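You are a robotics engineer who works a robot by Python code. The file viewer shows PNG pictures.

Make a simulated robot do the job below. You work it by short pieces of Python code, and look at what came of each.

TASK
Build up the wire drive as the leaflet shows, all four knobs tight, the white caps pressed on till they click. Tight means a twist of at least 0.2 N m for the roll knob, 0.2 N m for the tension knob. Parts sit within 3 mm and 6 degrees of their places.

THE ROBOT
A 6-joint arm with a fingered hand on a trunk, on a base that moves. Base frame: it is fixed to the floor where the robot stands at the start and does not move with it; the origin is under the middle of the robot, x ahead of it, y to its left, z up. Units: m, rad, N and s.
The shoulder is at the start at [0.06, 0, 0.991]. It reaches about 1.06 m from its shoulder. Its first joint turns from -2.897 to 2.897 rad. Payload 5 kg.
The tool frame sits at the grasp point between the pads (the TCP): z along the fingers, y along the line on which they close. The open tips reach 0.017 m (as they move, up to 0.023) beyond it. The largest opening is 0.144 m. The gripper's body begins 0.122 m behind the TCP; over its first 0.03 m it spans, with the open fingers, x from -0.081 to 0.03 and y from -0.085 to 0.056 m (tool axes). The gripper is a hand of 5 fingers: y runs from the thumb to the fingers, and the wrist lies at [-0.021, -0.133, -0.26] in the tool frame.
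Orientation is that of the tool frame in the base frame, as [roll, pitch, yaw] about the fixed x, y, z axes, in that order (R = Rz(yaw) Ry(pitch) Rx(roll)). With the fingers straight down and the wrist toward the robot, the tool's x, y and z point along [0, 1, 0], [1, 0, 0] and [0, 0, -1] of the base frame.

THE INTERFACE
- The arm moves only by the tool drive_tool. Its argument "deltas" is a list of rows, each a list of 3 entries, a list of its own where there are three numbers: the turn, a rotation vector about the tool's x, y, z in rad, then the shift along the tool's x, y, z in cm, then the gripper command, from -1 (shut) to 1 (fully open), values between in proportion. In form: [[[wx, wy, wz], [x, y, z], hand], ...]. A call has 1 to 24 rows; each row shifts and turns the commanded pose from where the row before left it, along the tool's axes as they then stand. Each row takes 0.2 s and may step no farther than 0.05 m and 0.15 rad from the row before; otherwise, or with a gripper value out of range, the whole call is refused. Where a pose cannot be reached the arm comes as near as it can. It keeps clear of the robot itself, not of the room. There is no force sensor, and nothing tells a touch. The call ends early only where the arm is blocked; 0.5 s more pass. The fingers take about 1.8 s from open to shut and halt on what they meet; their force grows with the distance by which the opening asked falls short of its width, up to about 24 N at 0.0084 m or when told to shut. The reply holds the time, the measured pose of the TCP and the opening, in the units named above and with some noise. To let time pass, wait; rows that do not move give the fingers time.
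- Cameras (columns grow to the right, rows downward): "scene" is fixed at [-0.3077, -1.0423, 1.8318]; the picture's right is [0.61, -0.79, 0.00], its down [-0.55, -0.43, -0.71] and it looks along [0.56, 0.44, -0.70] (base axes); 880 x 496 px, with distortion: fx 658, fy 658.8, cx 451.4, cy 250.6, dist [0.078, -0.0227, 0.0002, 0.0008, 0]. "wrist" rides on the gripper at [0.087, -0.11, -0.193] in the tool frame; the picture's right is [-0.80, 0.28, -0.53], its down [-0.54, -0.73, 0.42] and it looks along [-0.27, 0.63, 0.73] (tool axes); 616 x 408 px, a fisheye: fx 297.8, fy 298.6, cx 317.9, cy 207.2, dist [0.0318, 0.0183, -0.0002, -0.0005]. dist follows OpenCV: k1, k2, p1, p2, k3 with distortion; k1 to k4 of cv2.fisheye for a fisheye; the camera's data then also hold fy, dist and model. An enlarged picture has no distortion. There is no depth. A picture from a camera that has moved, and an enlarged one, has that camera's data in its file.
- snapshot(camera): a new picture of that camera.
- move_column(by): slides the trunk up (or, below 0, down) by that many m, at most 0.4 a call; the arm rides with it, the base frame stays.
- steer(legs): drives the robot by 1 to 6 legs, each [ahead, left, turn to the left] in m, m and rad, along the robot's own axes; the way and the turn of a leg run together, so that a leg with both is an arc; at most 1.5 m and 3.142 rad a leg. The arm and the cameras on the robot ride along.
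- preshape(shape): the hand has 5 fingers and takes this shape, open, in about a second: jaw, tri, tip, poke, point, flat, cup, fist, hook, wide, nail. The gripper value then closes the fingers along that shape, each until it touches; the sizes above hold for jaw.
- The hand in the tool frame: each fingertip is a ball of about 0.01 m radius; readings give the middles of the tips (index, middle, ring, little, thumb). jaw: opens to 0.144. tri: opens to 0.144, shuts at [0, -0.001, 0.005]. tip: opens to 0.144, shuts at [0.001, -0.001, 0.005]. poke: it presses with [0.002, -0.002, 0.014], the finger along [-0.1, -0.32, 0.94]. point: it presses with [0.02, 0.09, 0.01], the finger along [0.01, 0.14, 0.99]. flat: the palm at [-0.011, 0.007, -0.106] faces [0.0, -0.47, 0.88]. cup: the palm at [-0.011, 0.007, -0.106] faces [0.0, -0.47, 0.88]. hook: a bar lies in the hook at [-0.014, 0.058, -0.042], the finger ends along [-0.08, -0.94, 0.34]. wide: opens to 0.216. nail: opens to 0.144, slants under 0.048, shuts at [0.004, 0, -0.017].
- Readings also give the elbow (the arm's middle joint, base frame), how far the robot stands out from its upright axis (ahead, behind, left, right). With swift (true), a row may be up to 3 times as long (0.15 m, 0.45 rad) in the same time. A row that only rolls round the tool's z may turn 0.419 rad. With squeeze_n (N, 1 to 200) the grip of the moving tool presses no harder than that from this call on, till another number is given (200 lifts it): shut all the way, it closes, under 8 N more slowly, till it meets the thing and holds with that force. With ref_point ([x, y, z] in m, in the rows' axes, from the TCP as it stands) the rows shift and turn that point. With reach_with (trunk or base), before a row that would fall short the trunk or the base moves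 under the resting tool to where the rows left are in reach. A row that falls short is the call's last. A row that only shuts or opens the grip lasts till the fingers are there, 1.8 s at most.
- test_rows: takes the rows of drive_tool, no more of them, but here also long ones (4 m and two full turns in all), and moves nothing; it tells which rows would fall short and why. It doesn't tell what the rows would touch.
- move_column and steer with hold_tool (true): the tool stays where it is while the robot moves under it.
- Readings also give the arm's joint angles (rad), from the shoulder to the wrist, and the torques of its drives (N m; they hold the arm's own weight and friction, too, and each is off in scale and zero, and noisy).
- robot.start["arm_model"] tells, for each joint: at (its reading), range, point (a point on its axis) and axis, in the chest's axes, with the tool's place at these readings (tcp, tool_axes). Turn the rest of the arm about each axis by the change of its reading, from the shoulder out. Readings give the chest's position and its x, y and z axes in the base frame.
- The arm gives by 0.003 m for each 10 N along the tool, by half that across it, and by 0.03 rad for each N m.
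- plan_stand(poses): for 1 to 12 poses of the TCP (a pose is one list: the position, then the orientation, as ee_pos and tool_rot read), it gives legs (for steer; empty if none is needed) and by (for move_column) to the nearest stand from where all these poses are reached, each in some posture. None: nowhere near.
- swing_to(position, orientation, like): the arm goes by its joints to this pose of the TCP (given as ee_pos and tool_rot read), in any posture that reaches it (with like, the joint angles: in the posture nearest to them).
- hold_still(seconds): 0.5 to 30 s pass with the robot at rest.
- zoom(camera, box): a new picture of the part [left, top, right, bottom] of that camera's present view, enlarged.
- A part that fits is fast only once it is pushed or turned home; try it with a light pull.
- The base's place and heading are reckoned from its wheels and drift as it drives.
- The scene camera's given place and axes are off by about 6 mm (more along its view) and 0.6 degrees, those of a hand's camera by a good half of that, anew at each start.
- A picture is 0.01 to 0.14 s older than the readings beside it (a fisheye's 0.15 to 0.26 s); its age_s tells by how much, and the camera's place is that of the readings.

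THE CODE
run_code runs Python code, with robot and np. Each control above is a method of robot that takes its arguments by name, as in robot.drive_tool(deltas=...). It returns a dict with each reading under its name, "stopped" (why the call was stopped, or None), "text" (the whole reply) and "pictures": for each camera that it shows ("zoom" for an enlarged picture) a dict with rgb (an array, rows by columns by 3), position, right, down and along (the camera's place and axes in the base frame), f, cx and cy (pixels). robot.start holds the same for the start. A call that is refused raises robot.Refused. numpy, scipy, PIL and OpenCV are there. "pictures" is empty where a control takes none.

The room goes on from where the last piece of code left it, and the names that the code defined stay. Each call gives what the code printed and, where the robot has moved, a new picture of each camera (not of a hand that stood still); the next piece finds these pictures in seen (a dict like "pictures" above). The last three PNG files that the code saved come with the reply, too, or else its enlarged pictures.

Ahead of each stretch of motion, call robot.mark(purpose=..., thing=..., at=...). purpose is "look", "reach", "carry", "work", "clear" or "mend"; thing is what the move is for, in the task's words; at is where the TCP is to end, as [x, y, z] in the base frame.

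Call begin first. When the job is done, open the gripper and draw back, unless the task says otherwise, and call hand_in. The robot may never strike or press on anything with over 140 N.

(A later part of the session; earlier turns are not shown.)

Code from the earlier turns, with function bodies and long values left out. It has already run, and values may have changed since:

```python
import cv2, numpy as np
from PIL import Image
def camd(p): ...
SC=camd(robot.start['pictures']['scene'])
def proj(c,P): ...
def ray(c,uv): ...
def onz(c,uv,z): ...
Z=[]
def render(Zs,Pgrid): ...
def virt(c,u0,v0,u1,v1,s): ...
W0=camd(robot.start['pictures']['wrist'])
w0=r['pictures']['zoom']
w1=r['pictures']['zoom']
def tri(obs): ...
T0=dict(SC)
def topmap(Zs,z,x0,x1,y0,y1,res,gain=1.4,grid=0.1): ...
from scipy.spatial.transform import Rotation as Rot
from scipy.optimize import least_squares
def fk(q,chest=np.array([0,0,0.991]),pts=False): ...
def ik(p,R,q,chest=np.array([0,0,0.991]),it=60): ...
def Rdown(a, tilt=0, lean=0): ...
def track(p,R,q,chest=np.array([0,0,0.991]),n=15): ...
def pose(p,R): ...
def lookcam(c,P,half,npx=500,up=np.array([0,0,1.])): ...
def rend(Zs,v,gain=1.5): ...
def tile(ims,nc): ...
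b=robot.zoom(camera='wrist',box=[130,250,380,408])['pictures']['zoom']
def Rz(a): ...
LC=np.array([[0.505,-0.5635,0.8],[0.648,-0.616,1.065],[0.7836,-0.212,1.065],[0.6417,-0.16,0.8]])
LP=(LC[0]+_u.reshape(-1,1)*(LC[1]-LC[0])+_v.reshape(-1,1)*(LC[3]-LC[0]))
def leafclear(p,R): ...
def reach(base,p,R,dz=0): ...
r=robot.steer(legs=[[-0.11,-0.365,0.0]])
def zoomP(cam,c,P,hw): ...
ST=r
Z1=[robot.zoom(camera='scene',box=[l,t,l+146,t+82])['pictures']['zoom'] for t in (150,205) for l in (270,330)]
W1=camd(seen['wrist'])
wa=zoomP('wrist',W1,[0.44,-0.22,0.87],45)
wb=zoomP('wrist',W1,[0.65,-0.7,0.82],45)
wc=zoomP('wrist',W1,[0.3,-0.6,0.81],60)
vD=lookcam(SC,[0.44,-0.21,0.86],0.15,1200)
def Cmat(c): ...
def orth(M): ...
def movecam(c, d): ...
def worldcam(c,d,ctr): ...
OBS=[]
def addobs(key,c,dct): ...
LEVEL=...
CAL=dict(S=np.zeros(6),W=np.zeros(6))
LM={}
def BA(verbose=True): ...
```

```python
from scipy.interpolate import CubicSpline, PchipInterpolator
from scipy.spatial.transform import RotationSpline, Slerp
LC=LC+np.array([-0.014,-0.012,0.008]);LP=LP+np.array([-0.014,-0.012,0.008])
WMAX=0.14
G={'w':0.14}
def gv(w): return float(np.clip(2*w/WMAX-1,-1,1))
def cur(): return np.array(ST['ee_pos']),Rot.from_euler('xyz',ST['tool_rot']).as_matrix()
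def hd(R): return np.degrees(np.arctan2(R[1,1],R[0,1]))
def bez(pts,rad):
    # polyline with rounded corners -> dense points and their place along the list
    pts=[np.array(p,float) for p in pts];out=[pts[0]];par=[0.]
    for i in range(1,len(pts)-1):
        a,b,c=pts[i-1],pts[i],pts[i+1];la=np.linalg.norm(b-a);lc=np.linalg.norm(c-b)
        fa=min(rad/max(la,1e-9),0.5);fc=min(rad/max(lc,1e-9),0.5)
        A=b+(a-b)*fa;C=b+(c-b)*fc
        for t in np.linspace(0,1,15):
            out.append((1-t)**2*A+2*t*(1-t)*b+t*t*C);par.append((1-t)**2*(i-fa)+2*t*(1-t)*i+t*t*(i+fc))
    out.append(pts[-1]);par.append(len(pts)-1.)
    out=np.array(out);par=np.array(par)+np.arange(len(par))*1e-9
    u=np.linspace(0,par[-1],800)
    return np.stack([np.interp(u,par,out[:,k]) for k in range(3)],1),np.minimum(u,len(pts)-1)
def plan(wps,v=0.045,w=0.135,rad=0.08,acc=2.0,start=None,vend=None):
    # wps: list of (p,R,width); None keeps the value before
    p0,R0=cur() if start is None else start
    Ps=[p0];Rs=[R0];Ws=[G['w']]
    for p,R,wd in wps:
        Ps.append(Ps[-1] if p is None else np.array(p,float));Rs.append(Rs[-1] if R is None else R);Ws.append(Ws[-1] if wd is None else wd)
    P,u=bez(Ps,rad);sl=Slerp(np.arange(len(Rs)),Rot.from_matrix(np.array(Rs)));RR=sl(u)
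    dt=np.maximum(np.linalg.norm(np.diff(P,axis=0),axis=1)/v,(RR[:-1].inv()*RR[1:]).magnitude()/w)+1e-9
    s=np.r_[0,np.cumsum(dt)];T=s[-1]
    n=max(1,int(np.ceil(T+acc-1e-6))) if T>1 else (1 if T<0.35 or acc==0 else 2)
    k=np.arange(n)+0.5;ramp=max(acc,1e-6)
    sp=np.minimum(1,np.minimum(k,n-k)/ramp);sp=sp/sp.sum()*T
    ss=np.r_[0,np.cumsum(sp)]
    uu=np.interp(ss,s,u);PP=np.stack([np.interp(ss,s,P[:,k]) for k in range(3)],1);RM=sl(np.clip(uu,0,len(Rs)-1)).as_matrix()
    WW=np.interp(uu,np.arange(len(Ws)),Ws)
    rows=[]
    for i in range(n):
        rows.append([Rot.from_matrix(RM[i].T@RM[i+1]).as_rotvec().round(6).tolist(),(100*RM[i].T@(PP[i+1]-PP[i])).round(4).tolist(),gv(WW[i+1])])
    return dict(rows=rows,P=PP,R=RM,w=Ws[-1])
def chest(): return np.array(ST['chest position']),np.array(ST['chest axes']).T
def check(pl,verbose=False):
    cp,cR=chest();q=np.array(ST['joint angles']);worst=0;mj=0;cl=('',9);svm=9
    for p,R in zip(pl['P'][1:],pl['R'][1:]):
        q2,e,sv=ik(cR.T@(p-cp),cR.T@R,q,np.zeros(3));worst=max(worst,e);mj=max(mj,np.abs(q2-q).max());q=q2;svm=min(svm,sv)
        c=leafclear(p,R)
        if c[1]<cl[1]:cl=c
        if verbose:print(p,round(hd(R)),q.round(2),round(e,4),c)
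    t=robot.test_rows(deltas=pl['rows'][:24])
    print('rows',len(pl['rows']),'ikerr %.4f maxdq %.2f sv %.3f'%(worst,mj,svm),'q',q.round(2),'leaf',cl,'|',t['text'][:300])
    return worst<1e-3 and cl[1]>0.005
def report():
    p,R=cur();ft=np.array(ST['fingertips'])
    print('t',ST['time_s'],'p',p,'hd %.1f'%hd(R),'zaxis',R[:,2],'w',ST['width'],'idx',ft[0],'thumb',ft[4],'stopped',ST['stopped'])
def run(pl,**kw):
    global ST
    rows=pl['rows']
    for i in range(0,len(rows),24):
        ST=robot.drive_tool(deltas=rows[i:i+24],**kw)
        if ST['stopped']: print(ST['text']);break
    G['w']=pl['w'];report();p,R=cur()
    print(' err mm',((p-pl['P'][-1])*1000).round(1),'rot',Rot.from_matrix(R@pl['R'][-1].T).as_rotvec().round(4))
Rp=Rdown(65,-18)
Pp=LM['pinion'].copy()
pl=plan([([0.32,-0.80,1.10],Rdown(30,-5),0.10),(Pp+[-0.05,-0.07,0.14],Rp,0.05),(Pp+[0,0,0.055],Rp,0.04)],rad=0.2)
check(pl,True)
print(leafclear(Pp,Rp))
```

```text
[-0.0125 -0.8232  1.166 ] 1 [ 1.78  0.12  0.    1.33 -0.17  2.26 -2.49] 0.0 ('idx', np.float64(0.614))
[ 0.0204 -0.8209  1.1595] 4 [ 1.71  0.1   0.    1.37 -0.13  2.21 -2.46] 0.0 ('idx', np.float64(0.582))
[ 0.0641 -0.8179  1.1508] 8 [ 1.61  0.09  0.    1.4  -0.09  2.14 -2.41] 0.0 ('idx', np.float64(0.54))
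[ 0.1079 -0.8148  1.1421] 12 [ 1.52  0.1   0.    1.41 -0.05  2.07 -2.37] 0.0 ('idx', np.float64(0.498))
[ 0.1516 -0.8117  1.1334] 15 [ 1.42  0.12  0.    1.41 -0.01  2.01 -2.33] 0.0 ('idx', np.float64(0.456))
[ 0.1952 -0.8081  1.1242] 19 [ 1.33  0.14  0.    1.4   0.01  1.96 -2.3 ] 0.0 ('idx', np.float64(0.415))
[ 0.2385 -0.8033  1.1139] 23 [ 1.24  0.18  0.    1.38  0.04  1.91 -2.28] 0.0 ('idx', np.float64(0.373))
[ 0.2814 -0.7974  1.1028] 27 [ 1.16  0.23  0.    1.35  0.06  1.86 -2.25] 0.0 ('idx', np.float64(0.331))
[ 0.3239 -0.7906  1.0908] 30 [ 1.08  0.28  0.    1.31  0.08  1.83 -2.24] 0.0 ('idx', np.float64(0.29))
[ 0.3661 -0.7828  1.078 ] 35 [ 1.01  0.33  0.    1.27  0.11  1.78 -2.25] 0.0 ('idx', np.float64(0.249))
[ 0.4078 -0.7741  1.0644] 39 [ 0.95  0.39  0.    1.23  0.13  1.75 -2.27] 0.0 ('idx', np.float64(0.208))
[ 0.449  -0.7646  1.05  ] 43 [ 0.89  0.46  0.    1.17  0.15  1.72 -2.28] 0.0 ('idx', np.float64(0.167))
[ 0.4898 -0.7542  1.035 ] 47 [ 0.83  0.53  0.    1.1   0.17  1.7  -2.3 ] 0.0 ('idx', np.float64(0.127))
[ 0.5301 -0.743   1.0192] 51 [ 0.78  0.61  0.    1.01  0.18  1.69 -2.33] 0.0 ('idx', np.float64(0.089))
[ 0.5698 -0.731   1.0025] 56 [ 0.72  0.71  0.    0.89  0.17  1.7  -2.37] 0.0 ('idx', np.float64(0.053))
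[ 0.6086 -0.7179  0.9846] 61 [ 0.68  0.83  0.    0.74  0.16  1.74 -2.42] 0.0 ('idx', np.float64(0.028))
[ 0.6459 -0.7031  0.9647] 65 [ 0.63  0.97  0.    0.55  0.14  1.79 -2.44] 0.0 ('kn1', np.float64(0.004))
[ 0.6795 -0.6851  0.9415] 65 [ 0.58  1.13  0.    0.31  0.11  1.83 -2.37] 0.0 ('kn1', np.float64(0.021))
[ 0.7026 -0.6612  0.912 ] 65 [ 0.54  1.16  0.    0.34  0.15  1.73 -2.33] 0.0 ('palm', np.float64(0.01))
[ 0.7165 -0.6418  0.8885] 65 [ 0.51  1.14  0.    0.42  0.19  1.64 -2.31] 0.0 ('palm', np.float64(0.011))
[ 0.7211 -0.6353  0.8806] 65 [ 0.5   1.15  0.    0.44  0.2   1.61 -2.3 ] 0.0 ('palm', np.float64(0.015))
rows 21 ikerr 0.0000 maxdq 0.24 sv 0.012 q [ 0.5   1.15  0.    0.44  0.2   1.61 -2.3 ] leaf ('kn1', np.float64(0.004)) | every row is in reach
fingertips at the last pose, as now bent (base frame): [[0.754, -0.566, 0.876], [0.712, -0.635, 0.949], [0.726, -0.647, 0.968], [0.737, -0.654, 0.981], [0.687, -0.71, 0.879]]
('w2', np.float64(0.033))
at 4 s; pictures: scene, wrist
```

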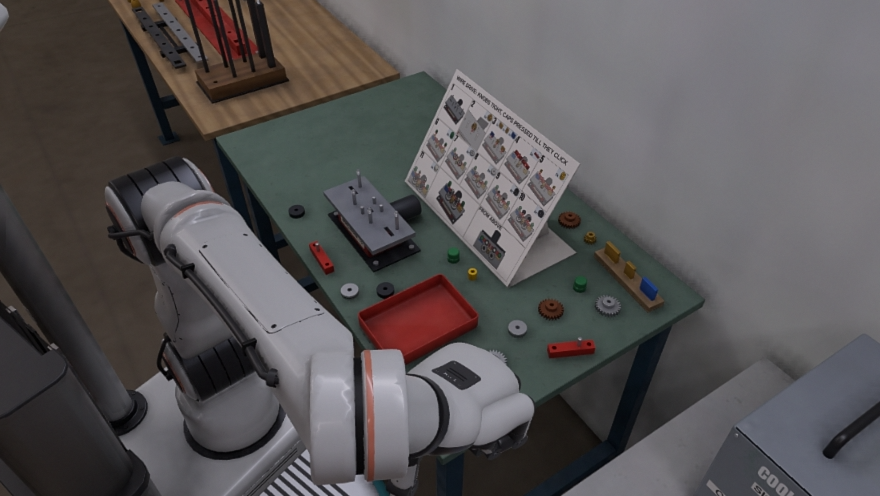

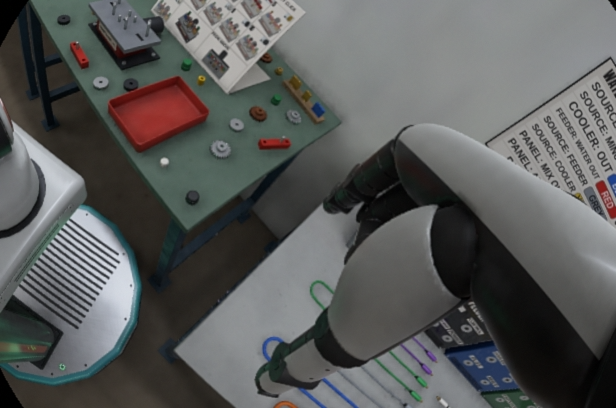

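```python
HP={'cam':([0.087,-0.11,-0.193],0.025),'wrist':([-0.021,-0.133,-0.26],0.07),'w2':([-0.021,-0.091,-0.204],0.048),'palm':([-0.022,-0.045,-0.155],0.045),'p1':([0.005,-0.01,-0.135],0.028),'p4':([-0.052,-0.02,-0.135],0.028),'kn1':([0.012,0.038,-0.10],0.02),'kn4':([-0.06,0.03,-0.10],0.02),'thumb':([0,-0.06,-0.11],0.03),'idx':([0.01,0.045,-0.05],0.015)}
def ikw(p,R,q=None):
    cp,cR=chest();q=np.array(ST['joint angles']) if q is None else q
    return track(cR.T@(np.array(p)-cp),cR.T@R,q,np.zeros(3),n=10)
for h in (55,65,75,85):
    for t in (-15,-22,-30):
        R=Rdown(h,t);print(h,t,[(ikw(Pp+[0,0,dz],R)[0][3].round(2),leafclear(Pp+[0,0,dz],R)) for dz in (0,0.035)])
```

```text
55 -15 [(np.float64(0.69), ('wrist', np.float64(0.024))), (np.float64(0.64), ('w2', np.float64(0.016)))]
55 -22 [(np.float64(0.96), ('w2', np.float64(0.011))), (np.float64(0.93), ('w2', np.float64(0.004)))]
55 -30 [(np.float64(1.18), ('w2', np.float64(-0.003))), (np.float64(1.15), ('w2', np.float64(-0.004)))]
65 -15 [(np.float64(0.22), ('wrist', np.float64(0.039))), (np.float64(0.03), ('w2', np.float64(0.031)))]
65 -22 [(np.float64(0.78), ('w2', np.float64(0.028))), (np.float64(0.74), ('w2', np.float64(0.019)))]
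65 -30 [(np.float64(1.05), ('w2', np.float64(0.017))), (np.float64(1.02), ('palm', np.float64(0.01)))]
75 -15 [(np.float64(0.33), ('wrist', np.float64(0.054))), (np.float64(0.28), ('w2', np.float64(0.045)))]
75 -22 [(np.float64(0.47), ('w2', np.float64(0.044))), (np.float64(0.35), ('palm', np.float64(0.033)))]
75 -30 [(np.float64(0.86), ('w2', np.float64(0.036))), (np.float64(0.83), ('palm', np.float64(0.02)))]
85 -15 [(np.float64(0.1), ('w2', np.float64(0.067))), (np.float64(0.03), ('palm', np.float64(0.054)))]
85 -22 [(np.float64(0.37), ('w2', np.float64(0.059))), (np.float64(0.32), ('palm', np.float64(0.042)))]
85 -30 [(np.float64(0.57), ('palm', np.float64(0.047))), (np.float64(0.5), ('palm', np.float64(0.032)))]
at 4 s; pictures: none, as the robot has not moved
```

```python
Rp=Rdown(75,-26)
pl=plan([([0.30,-0.80,1.06],Rdown(35,-10),0.08),([0.60,-0.76,0.93],Rp,0.034),(Pp+[-0.008,-0.03,0.065],Rp,None),(Pp+[0,0,0.042],Rp,None)],rad=0.2)
if check(pl):
    robot.mark(purpose='reach',thing='pinion',at=Pp.tolist());run(pl)
```

```text
rows 22 ikerr 0.0000 maxdq 0.14 sv 0.036 q [ 0.52  1.06  0.    0.64  0.33  1.53 -2.6 ] leaf ('palm', np.float64(0.023)) | every row is in reach
fingertips at the last pose, as now bent (base frame): [[0.743, -0.561, 0.862], [0.703, -0.635, 0.934], [0.717, -0.643, 0.955], [0.727, -0.648, 0.969], [0.701, -0.715, 0.866]]
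t 8.6 p [ 0.7224 -0.6369  0.867 ] hd 75.1 zaxis [ 0.425  -0.1117 -0.8983] w 0.0331 idx [-0.0001  0.0273  0.0064] thumb [-0.0003 -0.0293  0.0046] stopped None
 err mm [ 1.3 -1.6 -0.6] rot [ 0.0011 -0.0015  0.0019]
at 9 s; pictures: scene, wrist
```

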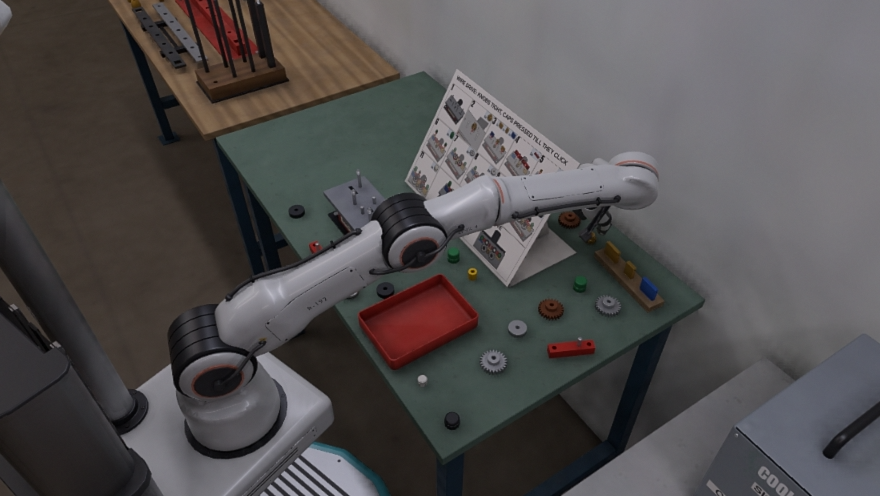

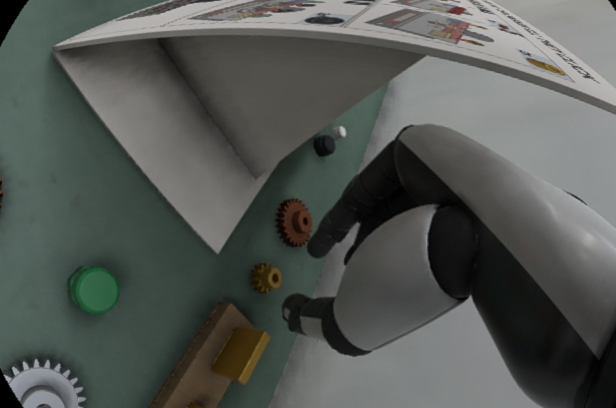

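```python
W2=camd(seen['wrist'])
def zb(cam,box): return robot.zoom(camera=cam,box=box)['pictures']['zoom']
wa=zb('wrist',[230,190,350,340]);wb=zb('wrist',[285,95,375,185]);wc=zb('wrist',[0,200,300,408])
sa=zb('scene',[525,195,671,277])
def g(im,k=1.6): return np.clip(im*k,0,255).astype(np.uint8)
print(wa['rgb'].shape,wb['rgb'].shape,wc['rgb'].shape)
def hs(ims):
    h=max(i.shape[0] for i in ims);return np.hstack([np.pad(i,((0,h-i.shape[0]),(0,0),(0,0))) for i in ims])
Image.fromarray(g(hs([wa['rgb'],wb['rgb'],wc['rgb']]))).save('a.png');Image.fromarray(g(sa['rgb'])).save('b.png')
```

```text
(616, 616, 3) (616, 616, 3) (616, 616, 3)
at 9 s; pictures: a.png, b.png
```

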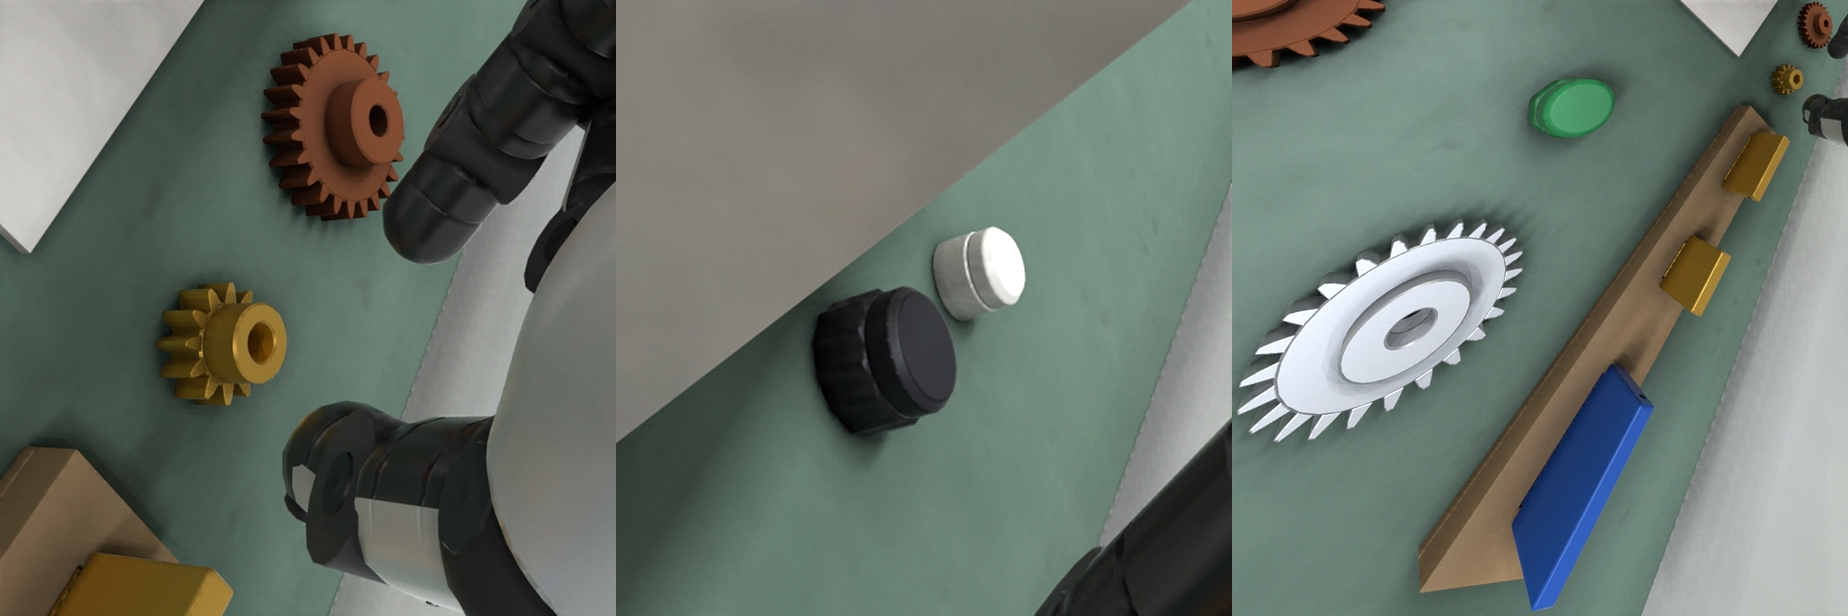

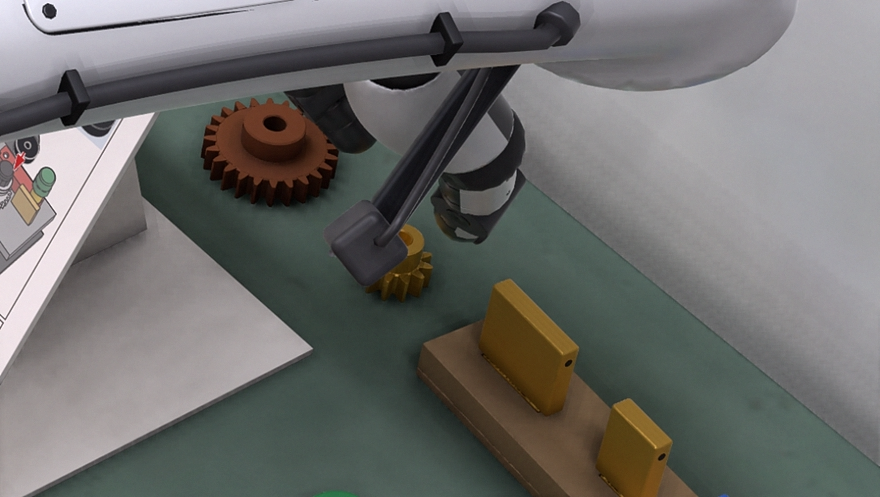

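```python
addobs('W2',wa,dict(pinion=(262,342),brown1=(379,121),foot=(30,252)))
addobs('W2',wc,dict(green2=(347,107),gear1=(179,329)))
BA()
def fix(c):
    if np.linalg.norm(c['position']-SC['position'])<1e-3: return worldcam(c,CAL['S'],SC['position'])
    return movecam(c,CAL['W'])
for n in ('pinion','brown1','gear1','green2','foot','roll1','FR','pin'):print(n,LM[n])
print('knob2',onz(fix(wb),(922-616,350),LM['knob1'][2]+0.002),'cap2',onz(fix(wb),(1003-616,266),LM['cap1'][2]+0.002))
from scipy.ndimage import map_coordinates, gaussian_filter
# model items: ('c',r,z,part,[x,y]) circle, part all/front/back ; ('s',r,z0,z1,[x,y]) silhouette ; ('l',A,B) line
def mpts(model,p,R,c,step=0.0008):
    cl=R.T@(c['position']-p);Ps=[];Ts=[]
    for it in model:
        if it[0]=='c':
            r,z,part=it[1:4];o=np.array(it[4] if len(it)>4 else [0,0.]);a0=np.arctan2(cl[1]-o[1],cl[0]-o[0])
            lo,hi={'all':(0,2*np.pi),'front':(-1.45,1.45),'back':(1.65,2*np.pi-1.65)}[part] if isinstance(part,str) else part
            a=a0+np.linspace(lo,hi,max(8,int((hi-lo)*r/step)))
            Ps.append(np.c_[o[0]+r*np.cos(a),o[1]+r*np.sin(a),np.full_like(a,z)]);Ts.append(np.c_[-np.sin(a),np.cos(a),0*a])
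        elif it[0]=='s':
            r,z0,z1=it[1:4];o=np.array(it[4] if len(it)>4 else [0,0.]);a0=np.arctan2(cl[1]-o[1],cl[0]-o[0]);da=np.arccos(min(1,r/np.linalg.norm(cl[:2]-o)))
            z=np.linspace(z0,z1,max(3,int(abs(z1-z0)/step)))
            for a in (a0-da,a0+da):
                Ps.append(np.c_[0*z+o[0]+r*np.cos(a),0*z+o[1]+r*np.sin(a),z]);Ts.append(np.c_[0*z,0*z,0*z+1])
        else:
            A,B=np.array(it[1],float),np.array(it[2],float);L=np.linalg.norm(B-A)
            if len(it)>3 and not any(np.dot(nn,cl-A)>0 for nn in it[3]): continue
            t=np.linspace(0.04,0.96,max(3,int(L/step/1.5)))[:,None];Ps.append(A+t*(B-A));Ts.append(0*t+(B-A)/L)
    return np.vstack(Ps),np.vstack(Ts)
def prep(c):
    if 'lin' not in c: c['lin']=gaussian_filter(np.log(c['rgb'].astype(np.float32)+12),(0.9,0.9,0))
    return c['lin']
def edges(c,Pw,Tw,rng):
    im=prep(c);uv=proj(c,Pw);t=proj(c,Pw+Tw*1e-4)-uv;t/=np.linalg.norm(t,axis=1,keepdims=True)+1e-12;n=np.c_[-t[:,1],t[:,0]]
    sc=c['f']/np.mean((Pw-c['position'])@c['along']);m=max(2.0,rng*sc);s=np.arange(-m-1,m+1.01,0.5)
    H,W=im.shape[:2];prof=0
    for k in (-1.5,0,1.5):
        xy=uv[:,None]+s[None,:,None]*n[:,None]+k*t[:,None]
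        prof=prof+np.stack([map_coordinates(im[...,ch],[xy[...,1],xy[...,0]],order=1,mode='nearest') for ch in range(3)],-1)/3
    gr=np.linalg.norm(prof[:,2:]-prof[:,:-2],axis=-1);ss=s[1:-1]
    pk=np.zeros_like(gr,bool);pk[:,1:-1]=(gr[:,1:-1]>=gr[:,2:])&(gr[:,1:-1]>gr[:,:-2])
    scr=np.where(pk,np.minimum(gr,0.25)*np.exp(-0.5*(ss/(0.8*m))**2),0);i=scr.argmax(1).clip(1,len(ss)-2);ar=np.arange(len(i))
    a,b_,d=gr[ar,i-1],gr[ar,i],gr[ar,i+1];off=ss[i]+0.5*np.clip(0.5*(a-d)/np.minimum(a-2*b_+d,-1e-9),-1,1)
    ok=(scr.max(1)>0.02)&(uv[:,0]>3)&(uv[:,1]>3)&(uv[:,0]<W-4)&(uv[:,1]<H-4)
    return uv+off[:,None]*n,n,ok*np.minimum(b_/0.08,1),sc
def occl(c,Pw,balls):
    vis=np.ones(len(Pw),bool)
    for B,rb in balls:
        d=Pw-c['position'];L=np.linalg.norm(d,axis=1);d/=L[:,None];t=d@(B-c['position']);vis&=~((np.linalg.norm(c['position']+d*t[:,None]-B,axis=1)<rb)&(t<L))
    return vis
def fit(model,p,R,cams,sig=(5,5,5,0.01,0.01,0.01),rngs=(2.5,1.5,1,0.6,0.4,0.3),balls=(),verbose=True):
    # sig: prior in mm and degrees (base axes)
    p=np.array(p,float);x=np.zeros(6);sg=np.r_[np.array(sig[:3])*1e-3,np.radians(sig[3:])]
    PR=lambda x:(p+x[:3],Rot.from_rotvec(x[3:]).as_matrix()@R)
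    for rng in rngs:
        p1,R1=PR(x);D=[]
        for c in cams:
            Pm,Tm=mpts(model,p1,R1,c);Pw=p1+Pm@R1.T;e,n,w,sc=edges(c,Pw,Tm@R1.T,rng*1e-3);w=w*occl(c,Pw,balls);D.append((c,Pm,e,n,w,sc))
        def f(x,raw=False):
            p1,R1=PR(x);rr=[((proj(c,p1+Pm@R1.T)-e)*n).sum(1)/sc*1e3 for c,Pm,e,n,w,sc in D]
            if raw:return rr
            k=rng*0.35;rr=[np.sign(r)*k*np.sqrt(np.log1p((r/k)**2))*d[4]/0.5 for r,d in zip(rr,D)]
            return np.r_[np.concatenate(rr),x/sg]
        x=least_squares(f,x,x_scale=np.minimum(sg,1e-3)).x
    if verbose: print('fit',PR(x)[0],'d mm',(x[:3]*1e3).round(2),'deg',np.degrees(x[3:]).round(2),'inl',[round(float(np.mean((np.abs(r)<0.2)&(d[4]>0.3))),2) for r,d in zip(f(x,True),D)])
    return PR(x)
def view(c,P,half,items,npx=600,gain=1.6,marks=()):
    v=lookcam(c,P,half,npx);im=rend([c],v,1.0);im=(255*(im/255.)**0.75*gain/1.35).clip(0,255).astype(np.uint8)
    for model,p,R,col in items:
        Pm,_=mpts(model,p,R,c)
        for u in proj(v,p+Pm@R.T): cv2.circle(im,(int(u[0]*16),int(u[1]*16)),14,col,-1,cv2.LINE_AA,4)
    for M in marks:
        u=proj(v,M)[0];cv2.drawMarker(im,(int(round(u[0])),int(round(u[1]))),(255,0,255),cv2.MARKER_CROSS,14,1)
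    return im
def show(cams,P,half,items,fn='a.png',npx=600,marks=()): Image.fromarray(np.hstack([view(c,P,half,items,npx,marks=marks) for c in cams])).save(fn)
def best(Zs,P):
    def sc(z):
        u,v=proj(z,P)[0];h,w=z['rgb'].shape[:2];return min(u,v,w-u,h-v)
    return max(Zs,key=sc)
I3=np.eye(3);mm=1e-3;RED=(255,0,0);CY=(0,255,255)
# origin of a part: middle of its top face
M={}
M['pinion']=[('c',4.5*mm,0,'all'),('c',8.8*mm,-0.3*mm,'back'),('s',9*mm,-1*mm,-9*mm),('c',9*mm,-10*mm,'front')]
Zf=[fix(z) for z in Z];Z1f=[fix(z) for z in Z1]
cs_=[fix(wa),best(Zf,LM['pinion'])]
pp,_=fit(M['pinion'],LM['pinion'],I3,cs_)
p,R=cur();ft=p+np.array(ST['fingertips'])@R.T
show(cs_,pp-[0,0,.01],0.03,[(M['pinion'],pp,I3,RED)])
ball=[('c',0.01,0,'all')]
def tipitems(c):
    p,R=cur();ft=p+np.array(ST['fingertips'])@R.T;o=[]
    for f in (ft[0],ft[4]):
        v=lookcam(c,f,1);o.append((ball,f,np.c_[v['right'],v['down'],v['along']]+0,CY))
    return o
Image.fromarray(np.hstack([view(c,p,0.05,tipitems(c),700) for c in (fix(wa),fix(sa))])).save('b.png')
```

```text
S [-0.0071 -0.0032  0.005  -0.0089  0.0002  0.001 ] W [ 0.0008 -0.0007  0.0037 -0.003  -0.0011  0.0012]
W0 [ 0.0029 -0.0101 -0.0002  0.0025  0.0005 -0.0021]
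W1 [ 0.      0.     -0.     -0.0019  0.0001  0.0003]
W2 [-0.      0.      0.0001  0.0003 -0.0001 -0.0003]
rms mm 0.40514928416211426 [('W1', 'sR2', np.float64(1.4)), ('W1', 'sR4', np.float64(1.3)), ('W1', 'bBR', np.float64(1.0)), ('W1', 'green2', np.float64(0.9)), ('W1', 'sR3', np.float64(0.8)), ('W0', 'press1', np.float64(0.8))]
pinion [ 0.7318 -0.638   0.8188]
brown1 [ 0.7548 -0.5707  0.8221]
gear1 [ 0.5767 -0.7654  0.8221]
green2 [ 0.5864 -0.6937  0.828 ]
foot [ 0.6735 -0.6367  0.8062]
roll1 [ 0.2806 -0.3244  0.8126]
FR [ 0.3518 -0.3281  0.8716]
pin [ 0.4256 -0.2324  0.8914]
knob2 [ 0.7831 -0.4432  0.8153] cap2 [ 0.8081 -0.3993  0.8148]
fit [ 0.7308 -0.6384  0.8197] d mm [-0.97 -0.43  0.86] deg [ 0. -0. -0.] inl [0.66, 0.55]
at 9 s; pictures: a.png, b.png
```

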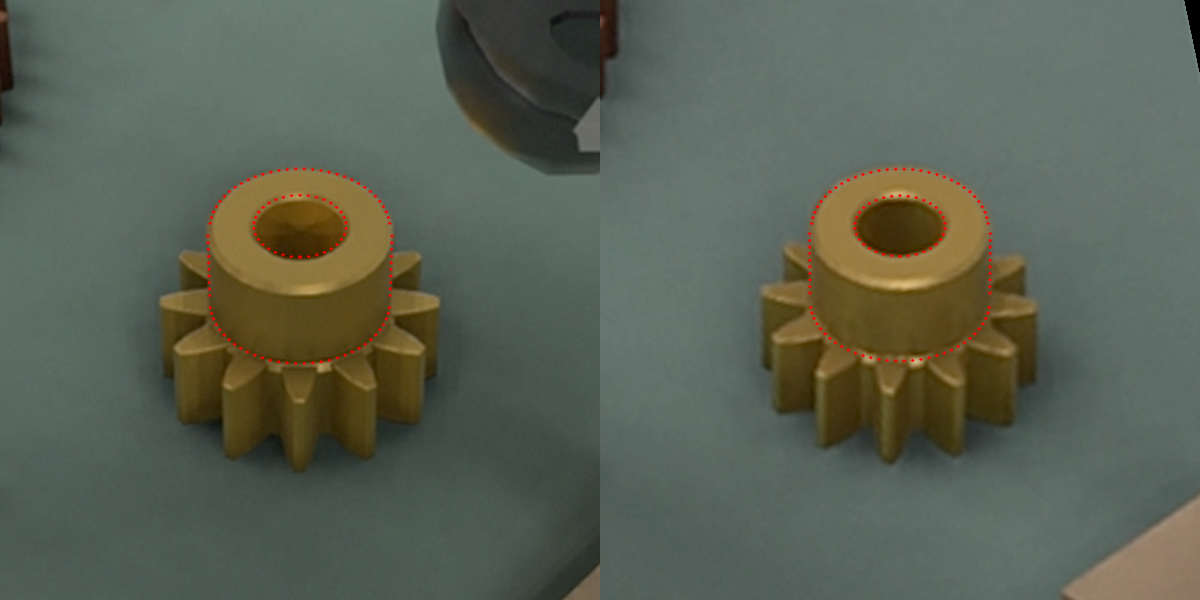

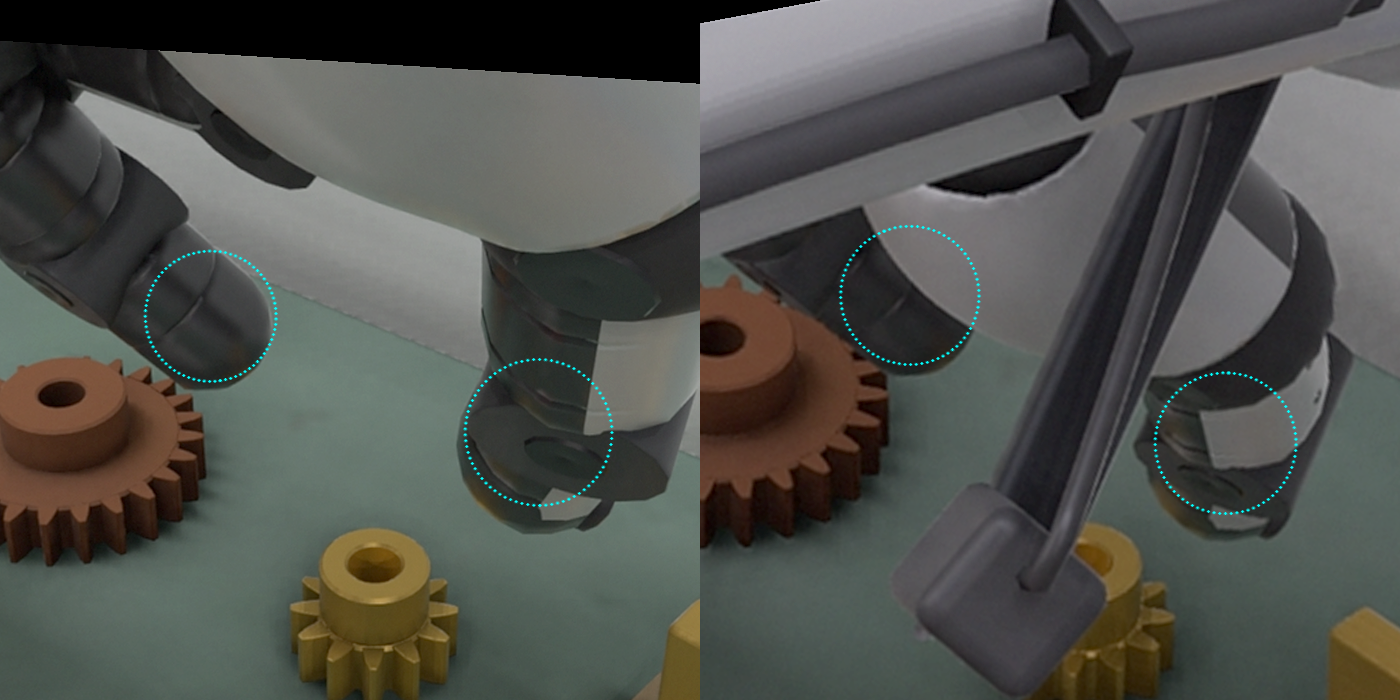

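```python
def box(lx,ly,h,o=(0,0,0),faces='all'):
    # top face middle at o; edges carry the normals of their faces
    o=np.array(o,float);L=[];ex,ey,ez=np.eye(3)
    for s in (-1,1):
        for z,nz in ((0,ez),(-h,None)):
            L.append(('l',o+[-lx/2,s*ly/2,z],o+[lx/2,s*ly/2,z],[s*ey]+([nz] if nz is not None else [])))
            L.append(('l',o+[s*lx/2,-ly/2,z],o+[s*lx/2,ly/2,z],[s*ex]+([nz] if nz is not None else [])))
        for t in (-1,1): L.append(('l',o+[s*lx/2,t*ly/2,0],o+[s*lx/2,t*ly/2,-h],[s*ex,t*ey]))
    return L
T0f=fix(T0)
for n,a,b_ in [('g1 FL',(486-0,287),None)]: pass
saf,waf,wcf=fix(sa),fix(wa),fix(wc)
for n,ob in [('g2 top FR',[(saf,(657,450)),(wcf,(1697-1232,316))]),('g2 top FL',[(saf,(612,405)),(wcf,(1724-1232,251))]),('g1 top FR',[(saf,(564,360)),(wcf,(1757-1232,202))]),('g1 top FL',[(saf,(493,286)),(waf,(217,568))]),('holder FL',[(saf,(421,344)),(waf,(31,448))]),('holder BL',[(saf,(482,319)),(waf,(77,449))])]:
    print(n,*tri(ob))
print(onz(saf,[(421,344),(482,319)],0.8135))
print(onz(waf,[(31,448),(77,449)],0.8135))
print(onz(saf,[(493,286),(509,279),(579,350),(564,360),(612,405),(657,450)],0.845))
print(onz(saf,[(417,370)],0.80))
```

```text
g2 top FR [ 0.663  -0.7716  0.8508] [0.0018 0.0018]
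g2 top FL [ 0.6725 -0.7492  0.8491] [0.0003 0.0003]
g1 top FR [ 0.682  -0.7263  0.852 ] [0.0025 0.0025]
g1 top FL [ 0.701  -0.6879  0.848 ] [0.0006 0.0006]
holder FL [ 0.6662 -0.6773  0.8374] [0.0026 0.0026]
holder BL [ 0.703  -0.6768  0.8153] [0.0113 0.0113]
[[ 0.6925 -0.6697  0.8135]
 [ 0.7177 -0.6808  0.8135]]
[[ 0.6819 -0.6728  0.8135]
 [ 0.6925 -0.6707  0.8135]]
[[ 0.7033 -0.687   0.845 ]
 [ 0.7101 -0.6898  0.845 ]
 [ 0.6933 -0.7263  0.845 ]
 [ 0.6855 -0.7245  0.845 ]
 [ 0.6761 -0.748   0.845 ]
 [ 0.6662 -0.7701  0.845 ]]
[ 0.693  -0.6702  0.8   ]
at 9 s; pictures: none, as the robot has not moved
```

```python
TT=np.array([0,0,0.0065])
Rp=Rdown(66,-25)
def tcp(T,R): return np.array(T,float)-R@TT
ZT=0.7997
pl=plan([(tcp([pp[0],pp[1],0.84],Rp),Rp,0.034),(tcp([pp[0],pp[1],ZT+0.0145],Rp),Rp,None)],v=0.012,rad=0.02,acc=1)
def look(P,sw=73,ww=52,scene=True):
    wc_=camd(robot.snapshot(camera='wrist')['pictures']['wrist'])
    o=[fix(zoomP('wrist',fix(wc_),P,ww))]
    if scene:o.append(fix(zoomP('scene',fix(SC),P,sw)))
    return o
if check(pl):
    run(pl);print(ST['joint torques'])
    cs_=look(pp)
    Image.fromarray(np.hstack([view(c,pp-[0,0,.005],0.05,tipitems(c)+[(M['pinion'],pp,I3,RED)],800) for c in cs_])).save('a.png')
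```

```text
rows 5 ikerr 0.0000 maxdq 0.12 sv 0.050 q [ 0.5   1.02  0.    0.84  0.45  1.26 -2.47] leaf ('w2', np.float64(0.024)) | every row is in reach
fingertips at the last pose, as now bent (base frame): [[0.741, -0.611, 0.816], [0.709, -0.633, 0.887], [0.723, -0.644, 0.907], [0.732, -0.65, 0.923], [0.717, -0.662, 0.817]]
t 10.8 p [ 0.7272 -0.6356  0.8225] hd 65.6 zaxis [ 0.3837 -0.1763 -0.9064] w 0.0331 idx [-0.0001  0.0273  0.0064] thumb [-0.0003 -0.0293  0.0046] stopped None
 err mm [-1.1  1.7  2.4] rot [-0.002   0.0013 -0.0068]
[-0.2, -40.85, -0.38, -15.97, 1.92, 0.79, 0.1]
at 11 s; pictures: scene, wrist, a.png
```

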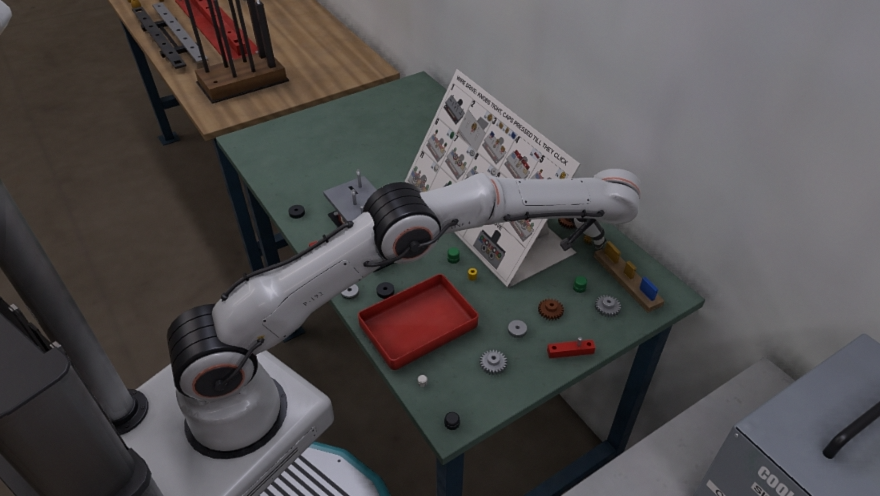

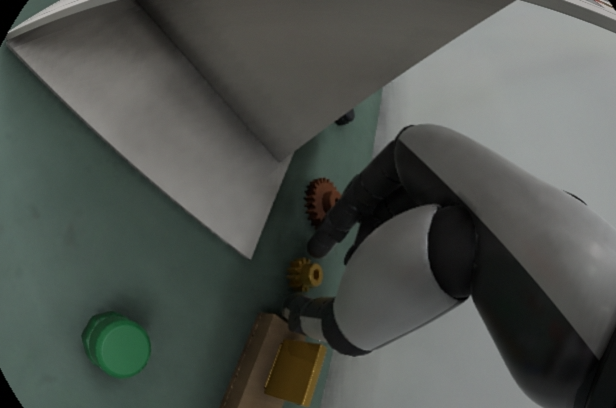

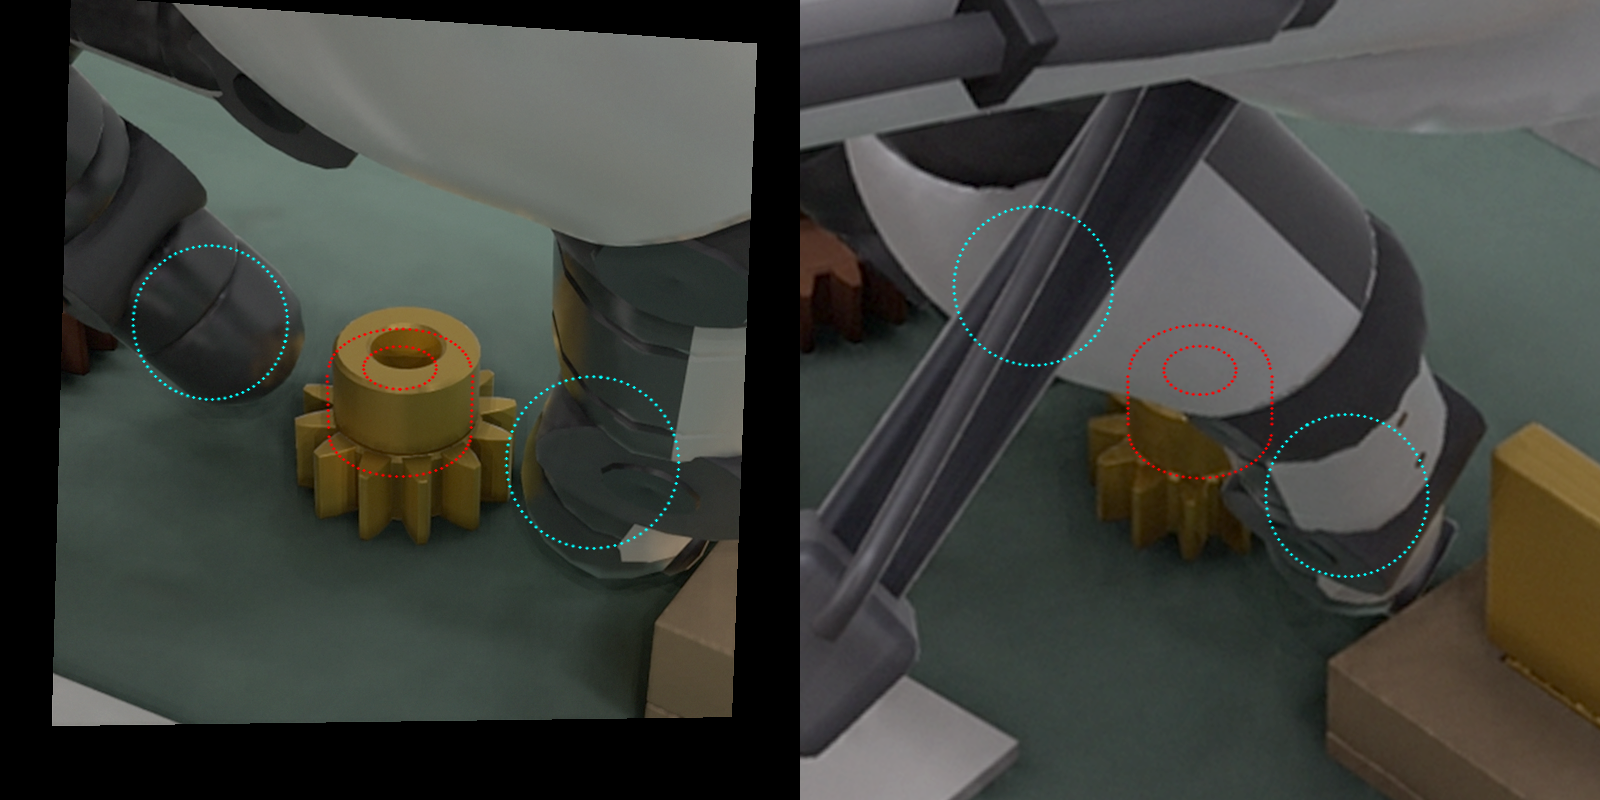

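```python
print(ST['text'])
s1=robot.snapshot(camera='wrist');print(s1['text'],camd(s1['pictures']['wrist']))
print(camd(ST['pictures']['wrist']) if 'wrist' in ST['pictures'] else None)
p,R=cur();wc_=s1['pictures']['wrist']
print('cam in tool',R.T@(wc_['position']-p),(R.T@Cmat(wc_)).T)
p0_=np.array(robot.start['ee_pos']);R0_=Rot.from_euler('xyz',robot.start['tool_rot']).as_matrix()
print('at start',R0_.T@(W0['position']-p0_),(R0_.T@Cmat(W0)).T)
cp,cR=chest();pf,Rf=fk(np.array(ST['joint angles']),np.zeros(3));print('fk-ee',cp+cR@pf-p,Rot.from_matrix(cR@Rf@R.T).as_rotvec())
W3=camd(wc_)
wd=zb('wrist',[60,290,180,400]);we=zb('wrist',[220,160,370,330]);wf=zb('wrist',[215,295,335,408])
Image.fromarray(g(hs([wd['rgb'],we['rgb'],wf['rgb']]))).save('a.png')
```

```text
time_s: 10.8
ee_pos: [0.7272, -0.6356, 0.8225]
tool_rot: [-3.139, 0.436, 2.717]
width: 0.0331
shape: tip
fingertips: [[-0.0001, 0.0273, 0.0064], [-0.0119, -0.0055, -0.0672], [-0.0354, -0.0104, -0.0776], [-0.0517, -0.0114, -0.0884], [-0.0003, -0.0293, 0.0046]]
joint angles: [0.497, 1.0, 0.0, 0.86, 0.45, 1.246, -2.464]
joint torques: [-0.2, -40.85, -0.38, -15.97, 1.92, 0.79, 0.1]
elbow: [0.2334, -0.5241, 1.1482]
joints allow a turn about the tool's z of: [1.047, -0.349]
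trunk travel left (down, up): [-0.4, 0.19]
robot x, y, heading: [-0.1061, -0.3739, 0.004]
stands out: [0.891, 0.319, 0.319, 0.408]
chest position: [-0.1071, -0.376, 0.9901]
chest axes: [[1.0, 0.0027, -0.0016], [-0.0027, 1.0, 0.0006], [0.0016, -0.0006, 1.0]]
taken {'position': array([ 0.5365, -0.6698,  0.9608]), 'right': array([0.5702, 0.0567, 0.8195]), 'down': array([ 0.3125, -0.9375, -0.1526]), 'along': array([ 0.7597,  0.3431, -0.5524]), 'f': 297.8, 'cx': 317.9, 'cy': 207.2, 'fy': 298.6, 'dist': array([ 0.0318,  0.0183, -0.0002, -0.0005]), 'model': 'fisheye', 'age_s': 0.173}
None
cam in tool [ 0.0863 -0.1102 -0.1925] [[-0.7959  0.2852 -0.534 ]
 [-0.5437 -0.7244  0.4236]
 [-0.2661  0.6275  0.7318]]
at start [ 0.0883 -0.108  -0.1925] [[-0.7974  0.2816 -0.5339]
 [-0.5407 -0.7263  0.4244]
 [-0.2682  0.627   0.7315]]
fk-ee [ 0.      0.0011 -0.0002] [-0.0021  0.      0.004 ]
at 11 s; pictures: a.png
```

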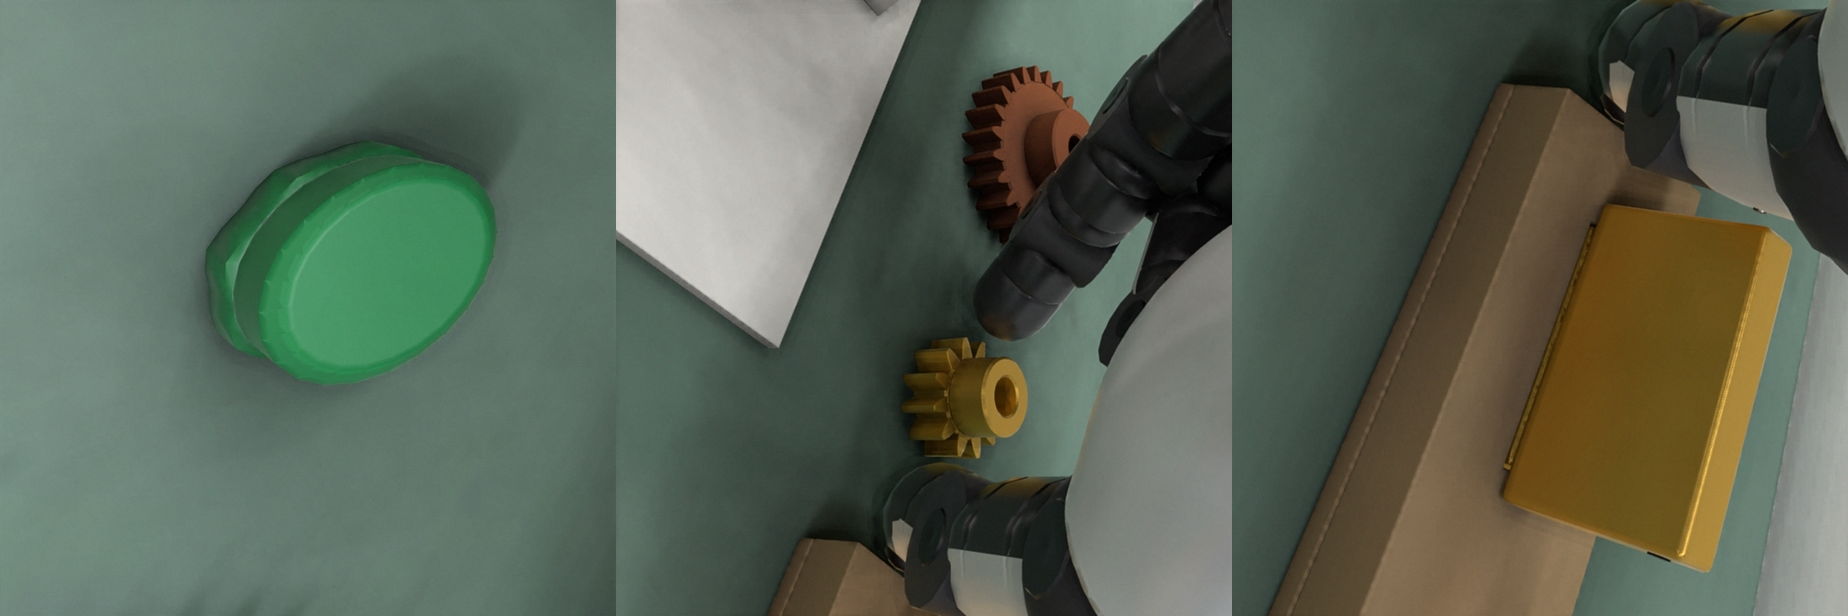

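```python
def camtool(s,c):
    p=np.array(s['ee_pos']);R=Rot.from_euler('xyz',s['tool_rot']).as_matrix()
    return R.T@(c['position']-p),Rot.from_matrix(orth(R.T@Cmat(c))@orth(R0_.T@Cmat(W0)).T).as_rotvec()
print('W1',camtool(dict(ee_pos=[-0.0234,-0.824,1.1682],tool_rot=[3.141,-0.003,1.574]),W1))
print('W0b',camtool(dict(ee_pos=[0.0825,-0.4479,1.1683],tool_rot=[3.141,-0.001,1.57]),b))
for i in range(3):
    s=robot.hold_still(seconds=0.5);c=robot.snapshot(camera='wrist')['pictures']['wrist']
    print(s['time_s'],s['ee_pos'],s['tool_rot'],s['joint angles'],s['joint torques'],c['position'],c['along'],camtool(s,c))
ST=s
we2=zb('wrist',[220,160,370,330])
print(cv2.phaseCorrelate(we['rgb'][:400,:300,1].astype(np.float32),we2['rgb'][:400,:300,1].astype(np.float32)))
```

```text
W1 (array([ 0.0877, -0.1087, -0.1926]), array([-0.0004, -0.0009,  0.0005]))
W0b (array([ 0.0883, -0.1081, -0.1927]), array([ 0.0005, -0.0002, -0.0009]))
11.3 [0.7273, -0.6356, 0.8223] [-3.137, 0.434, 2.722] [0.497, 1.002, 0.0, 0.859, 0.449, 1.246, -2.463] [-0.18, -41.28, -0.51, -15.88, 2.01, 0.71, 0.08] [ 0.5367 -0.6699  0.9607] [ 0.7593  0.3433 -0.5528] (array([ 0.0871, -0.1099, -0.1924]), array([ 0.0009, -0.0019,  0.0004]))
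11.8 [0.7273, -0.6356, 0.8223] [-3.137, 0.434, 2.72] [0.497, 1.002, 0.0, 0.859, 0.449, 1.246, -2.463] [0.12, -41.31, -0.22, -15.76, 2.05, 0.7, 0.06] [ 0.5367 -0.6699  0.9607] [ 0.7593  0.3433 -0.5528] (array([ 0.0869, -0.1102, -0.1923]), array([ 0.    , -0.0019, -0.0013]))
12.3 [0.7273, -0.6356, 0.8223] [-3.137, 0.434, 2.722] [0.497, 1.002, 0.0, 0.859, 0.449, 1.246, -2.463] [-0.03, -41.33, -0.58, -15.9, 2.01, 0.7, 0.04] [ 0.5367 -0.6699  0.9607] [ 0.7593  0.3433 -0.5528] (array([ 0.0871, -0.1099, -0.1924]), array([ 0.0009, -0.0018,  0.0005]))
((-3.800028959285072, 0.2834156552537479), 0.5698322757085165)
at 12 s; pictures: scene, wrist, 074_zoom.png
```

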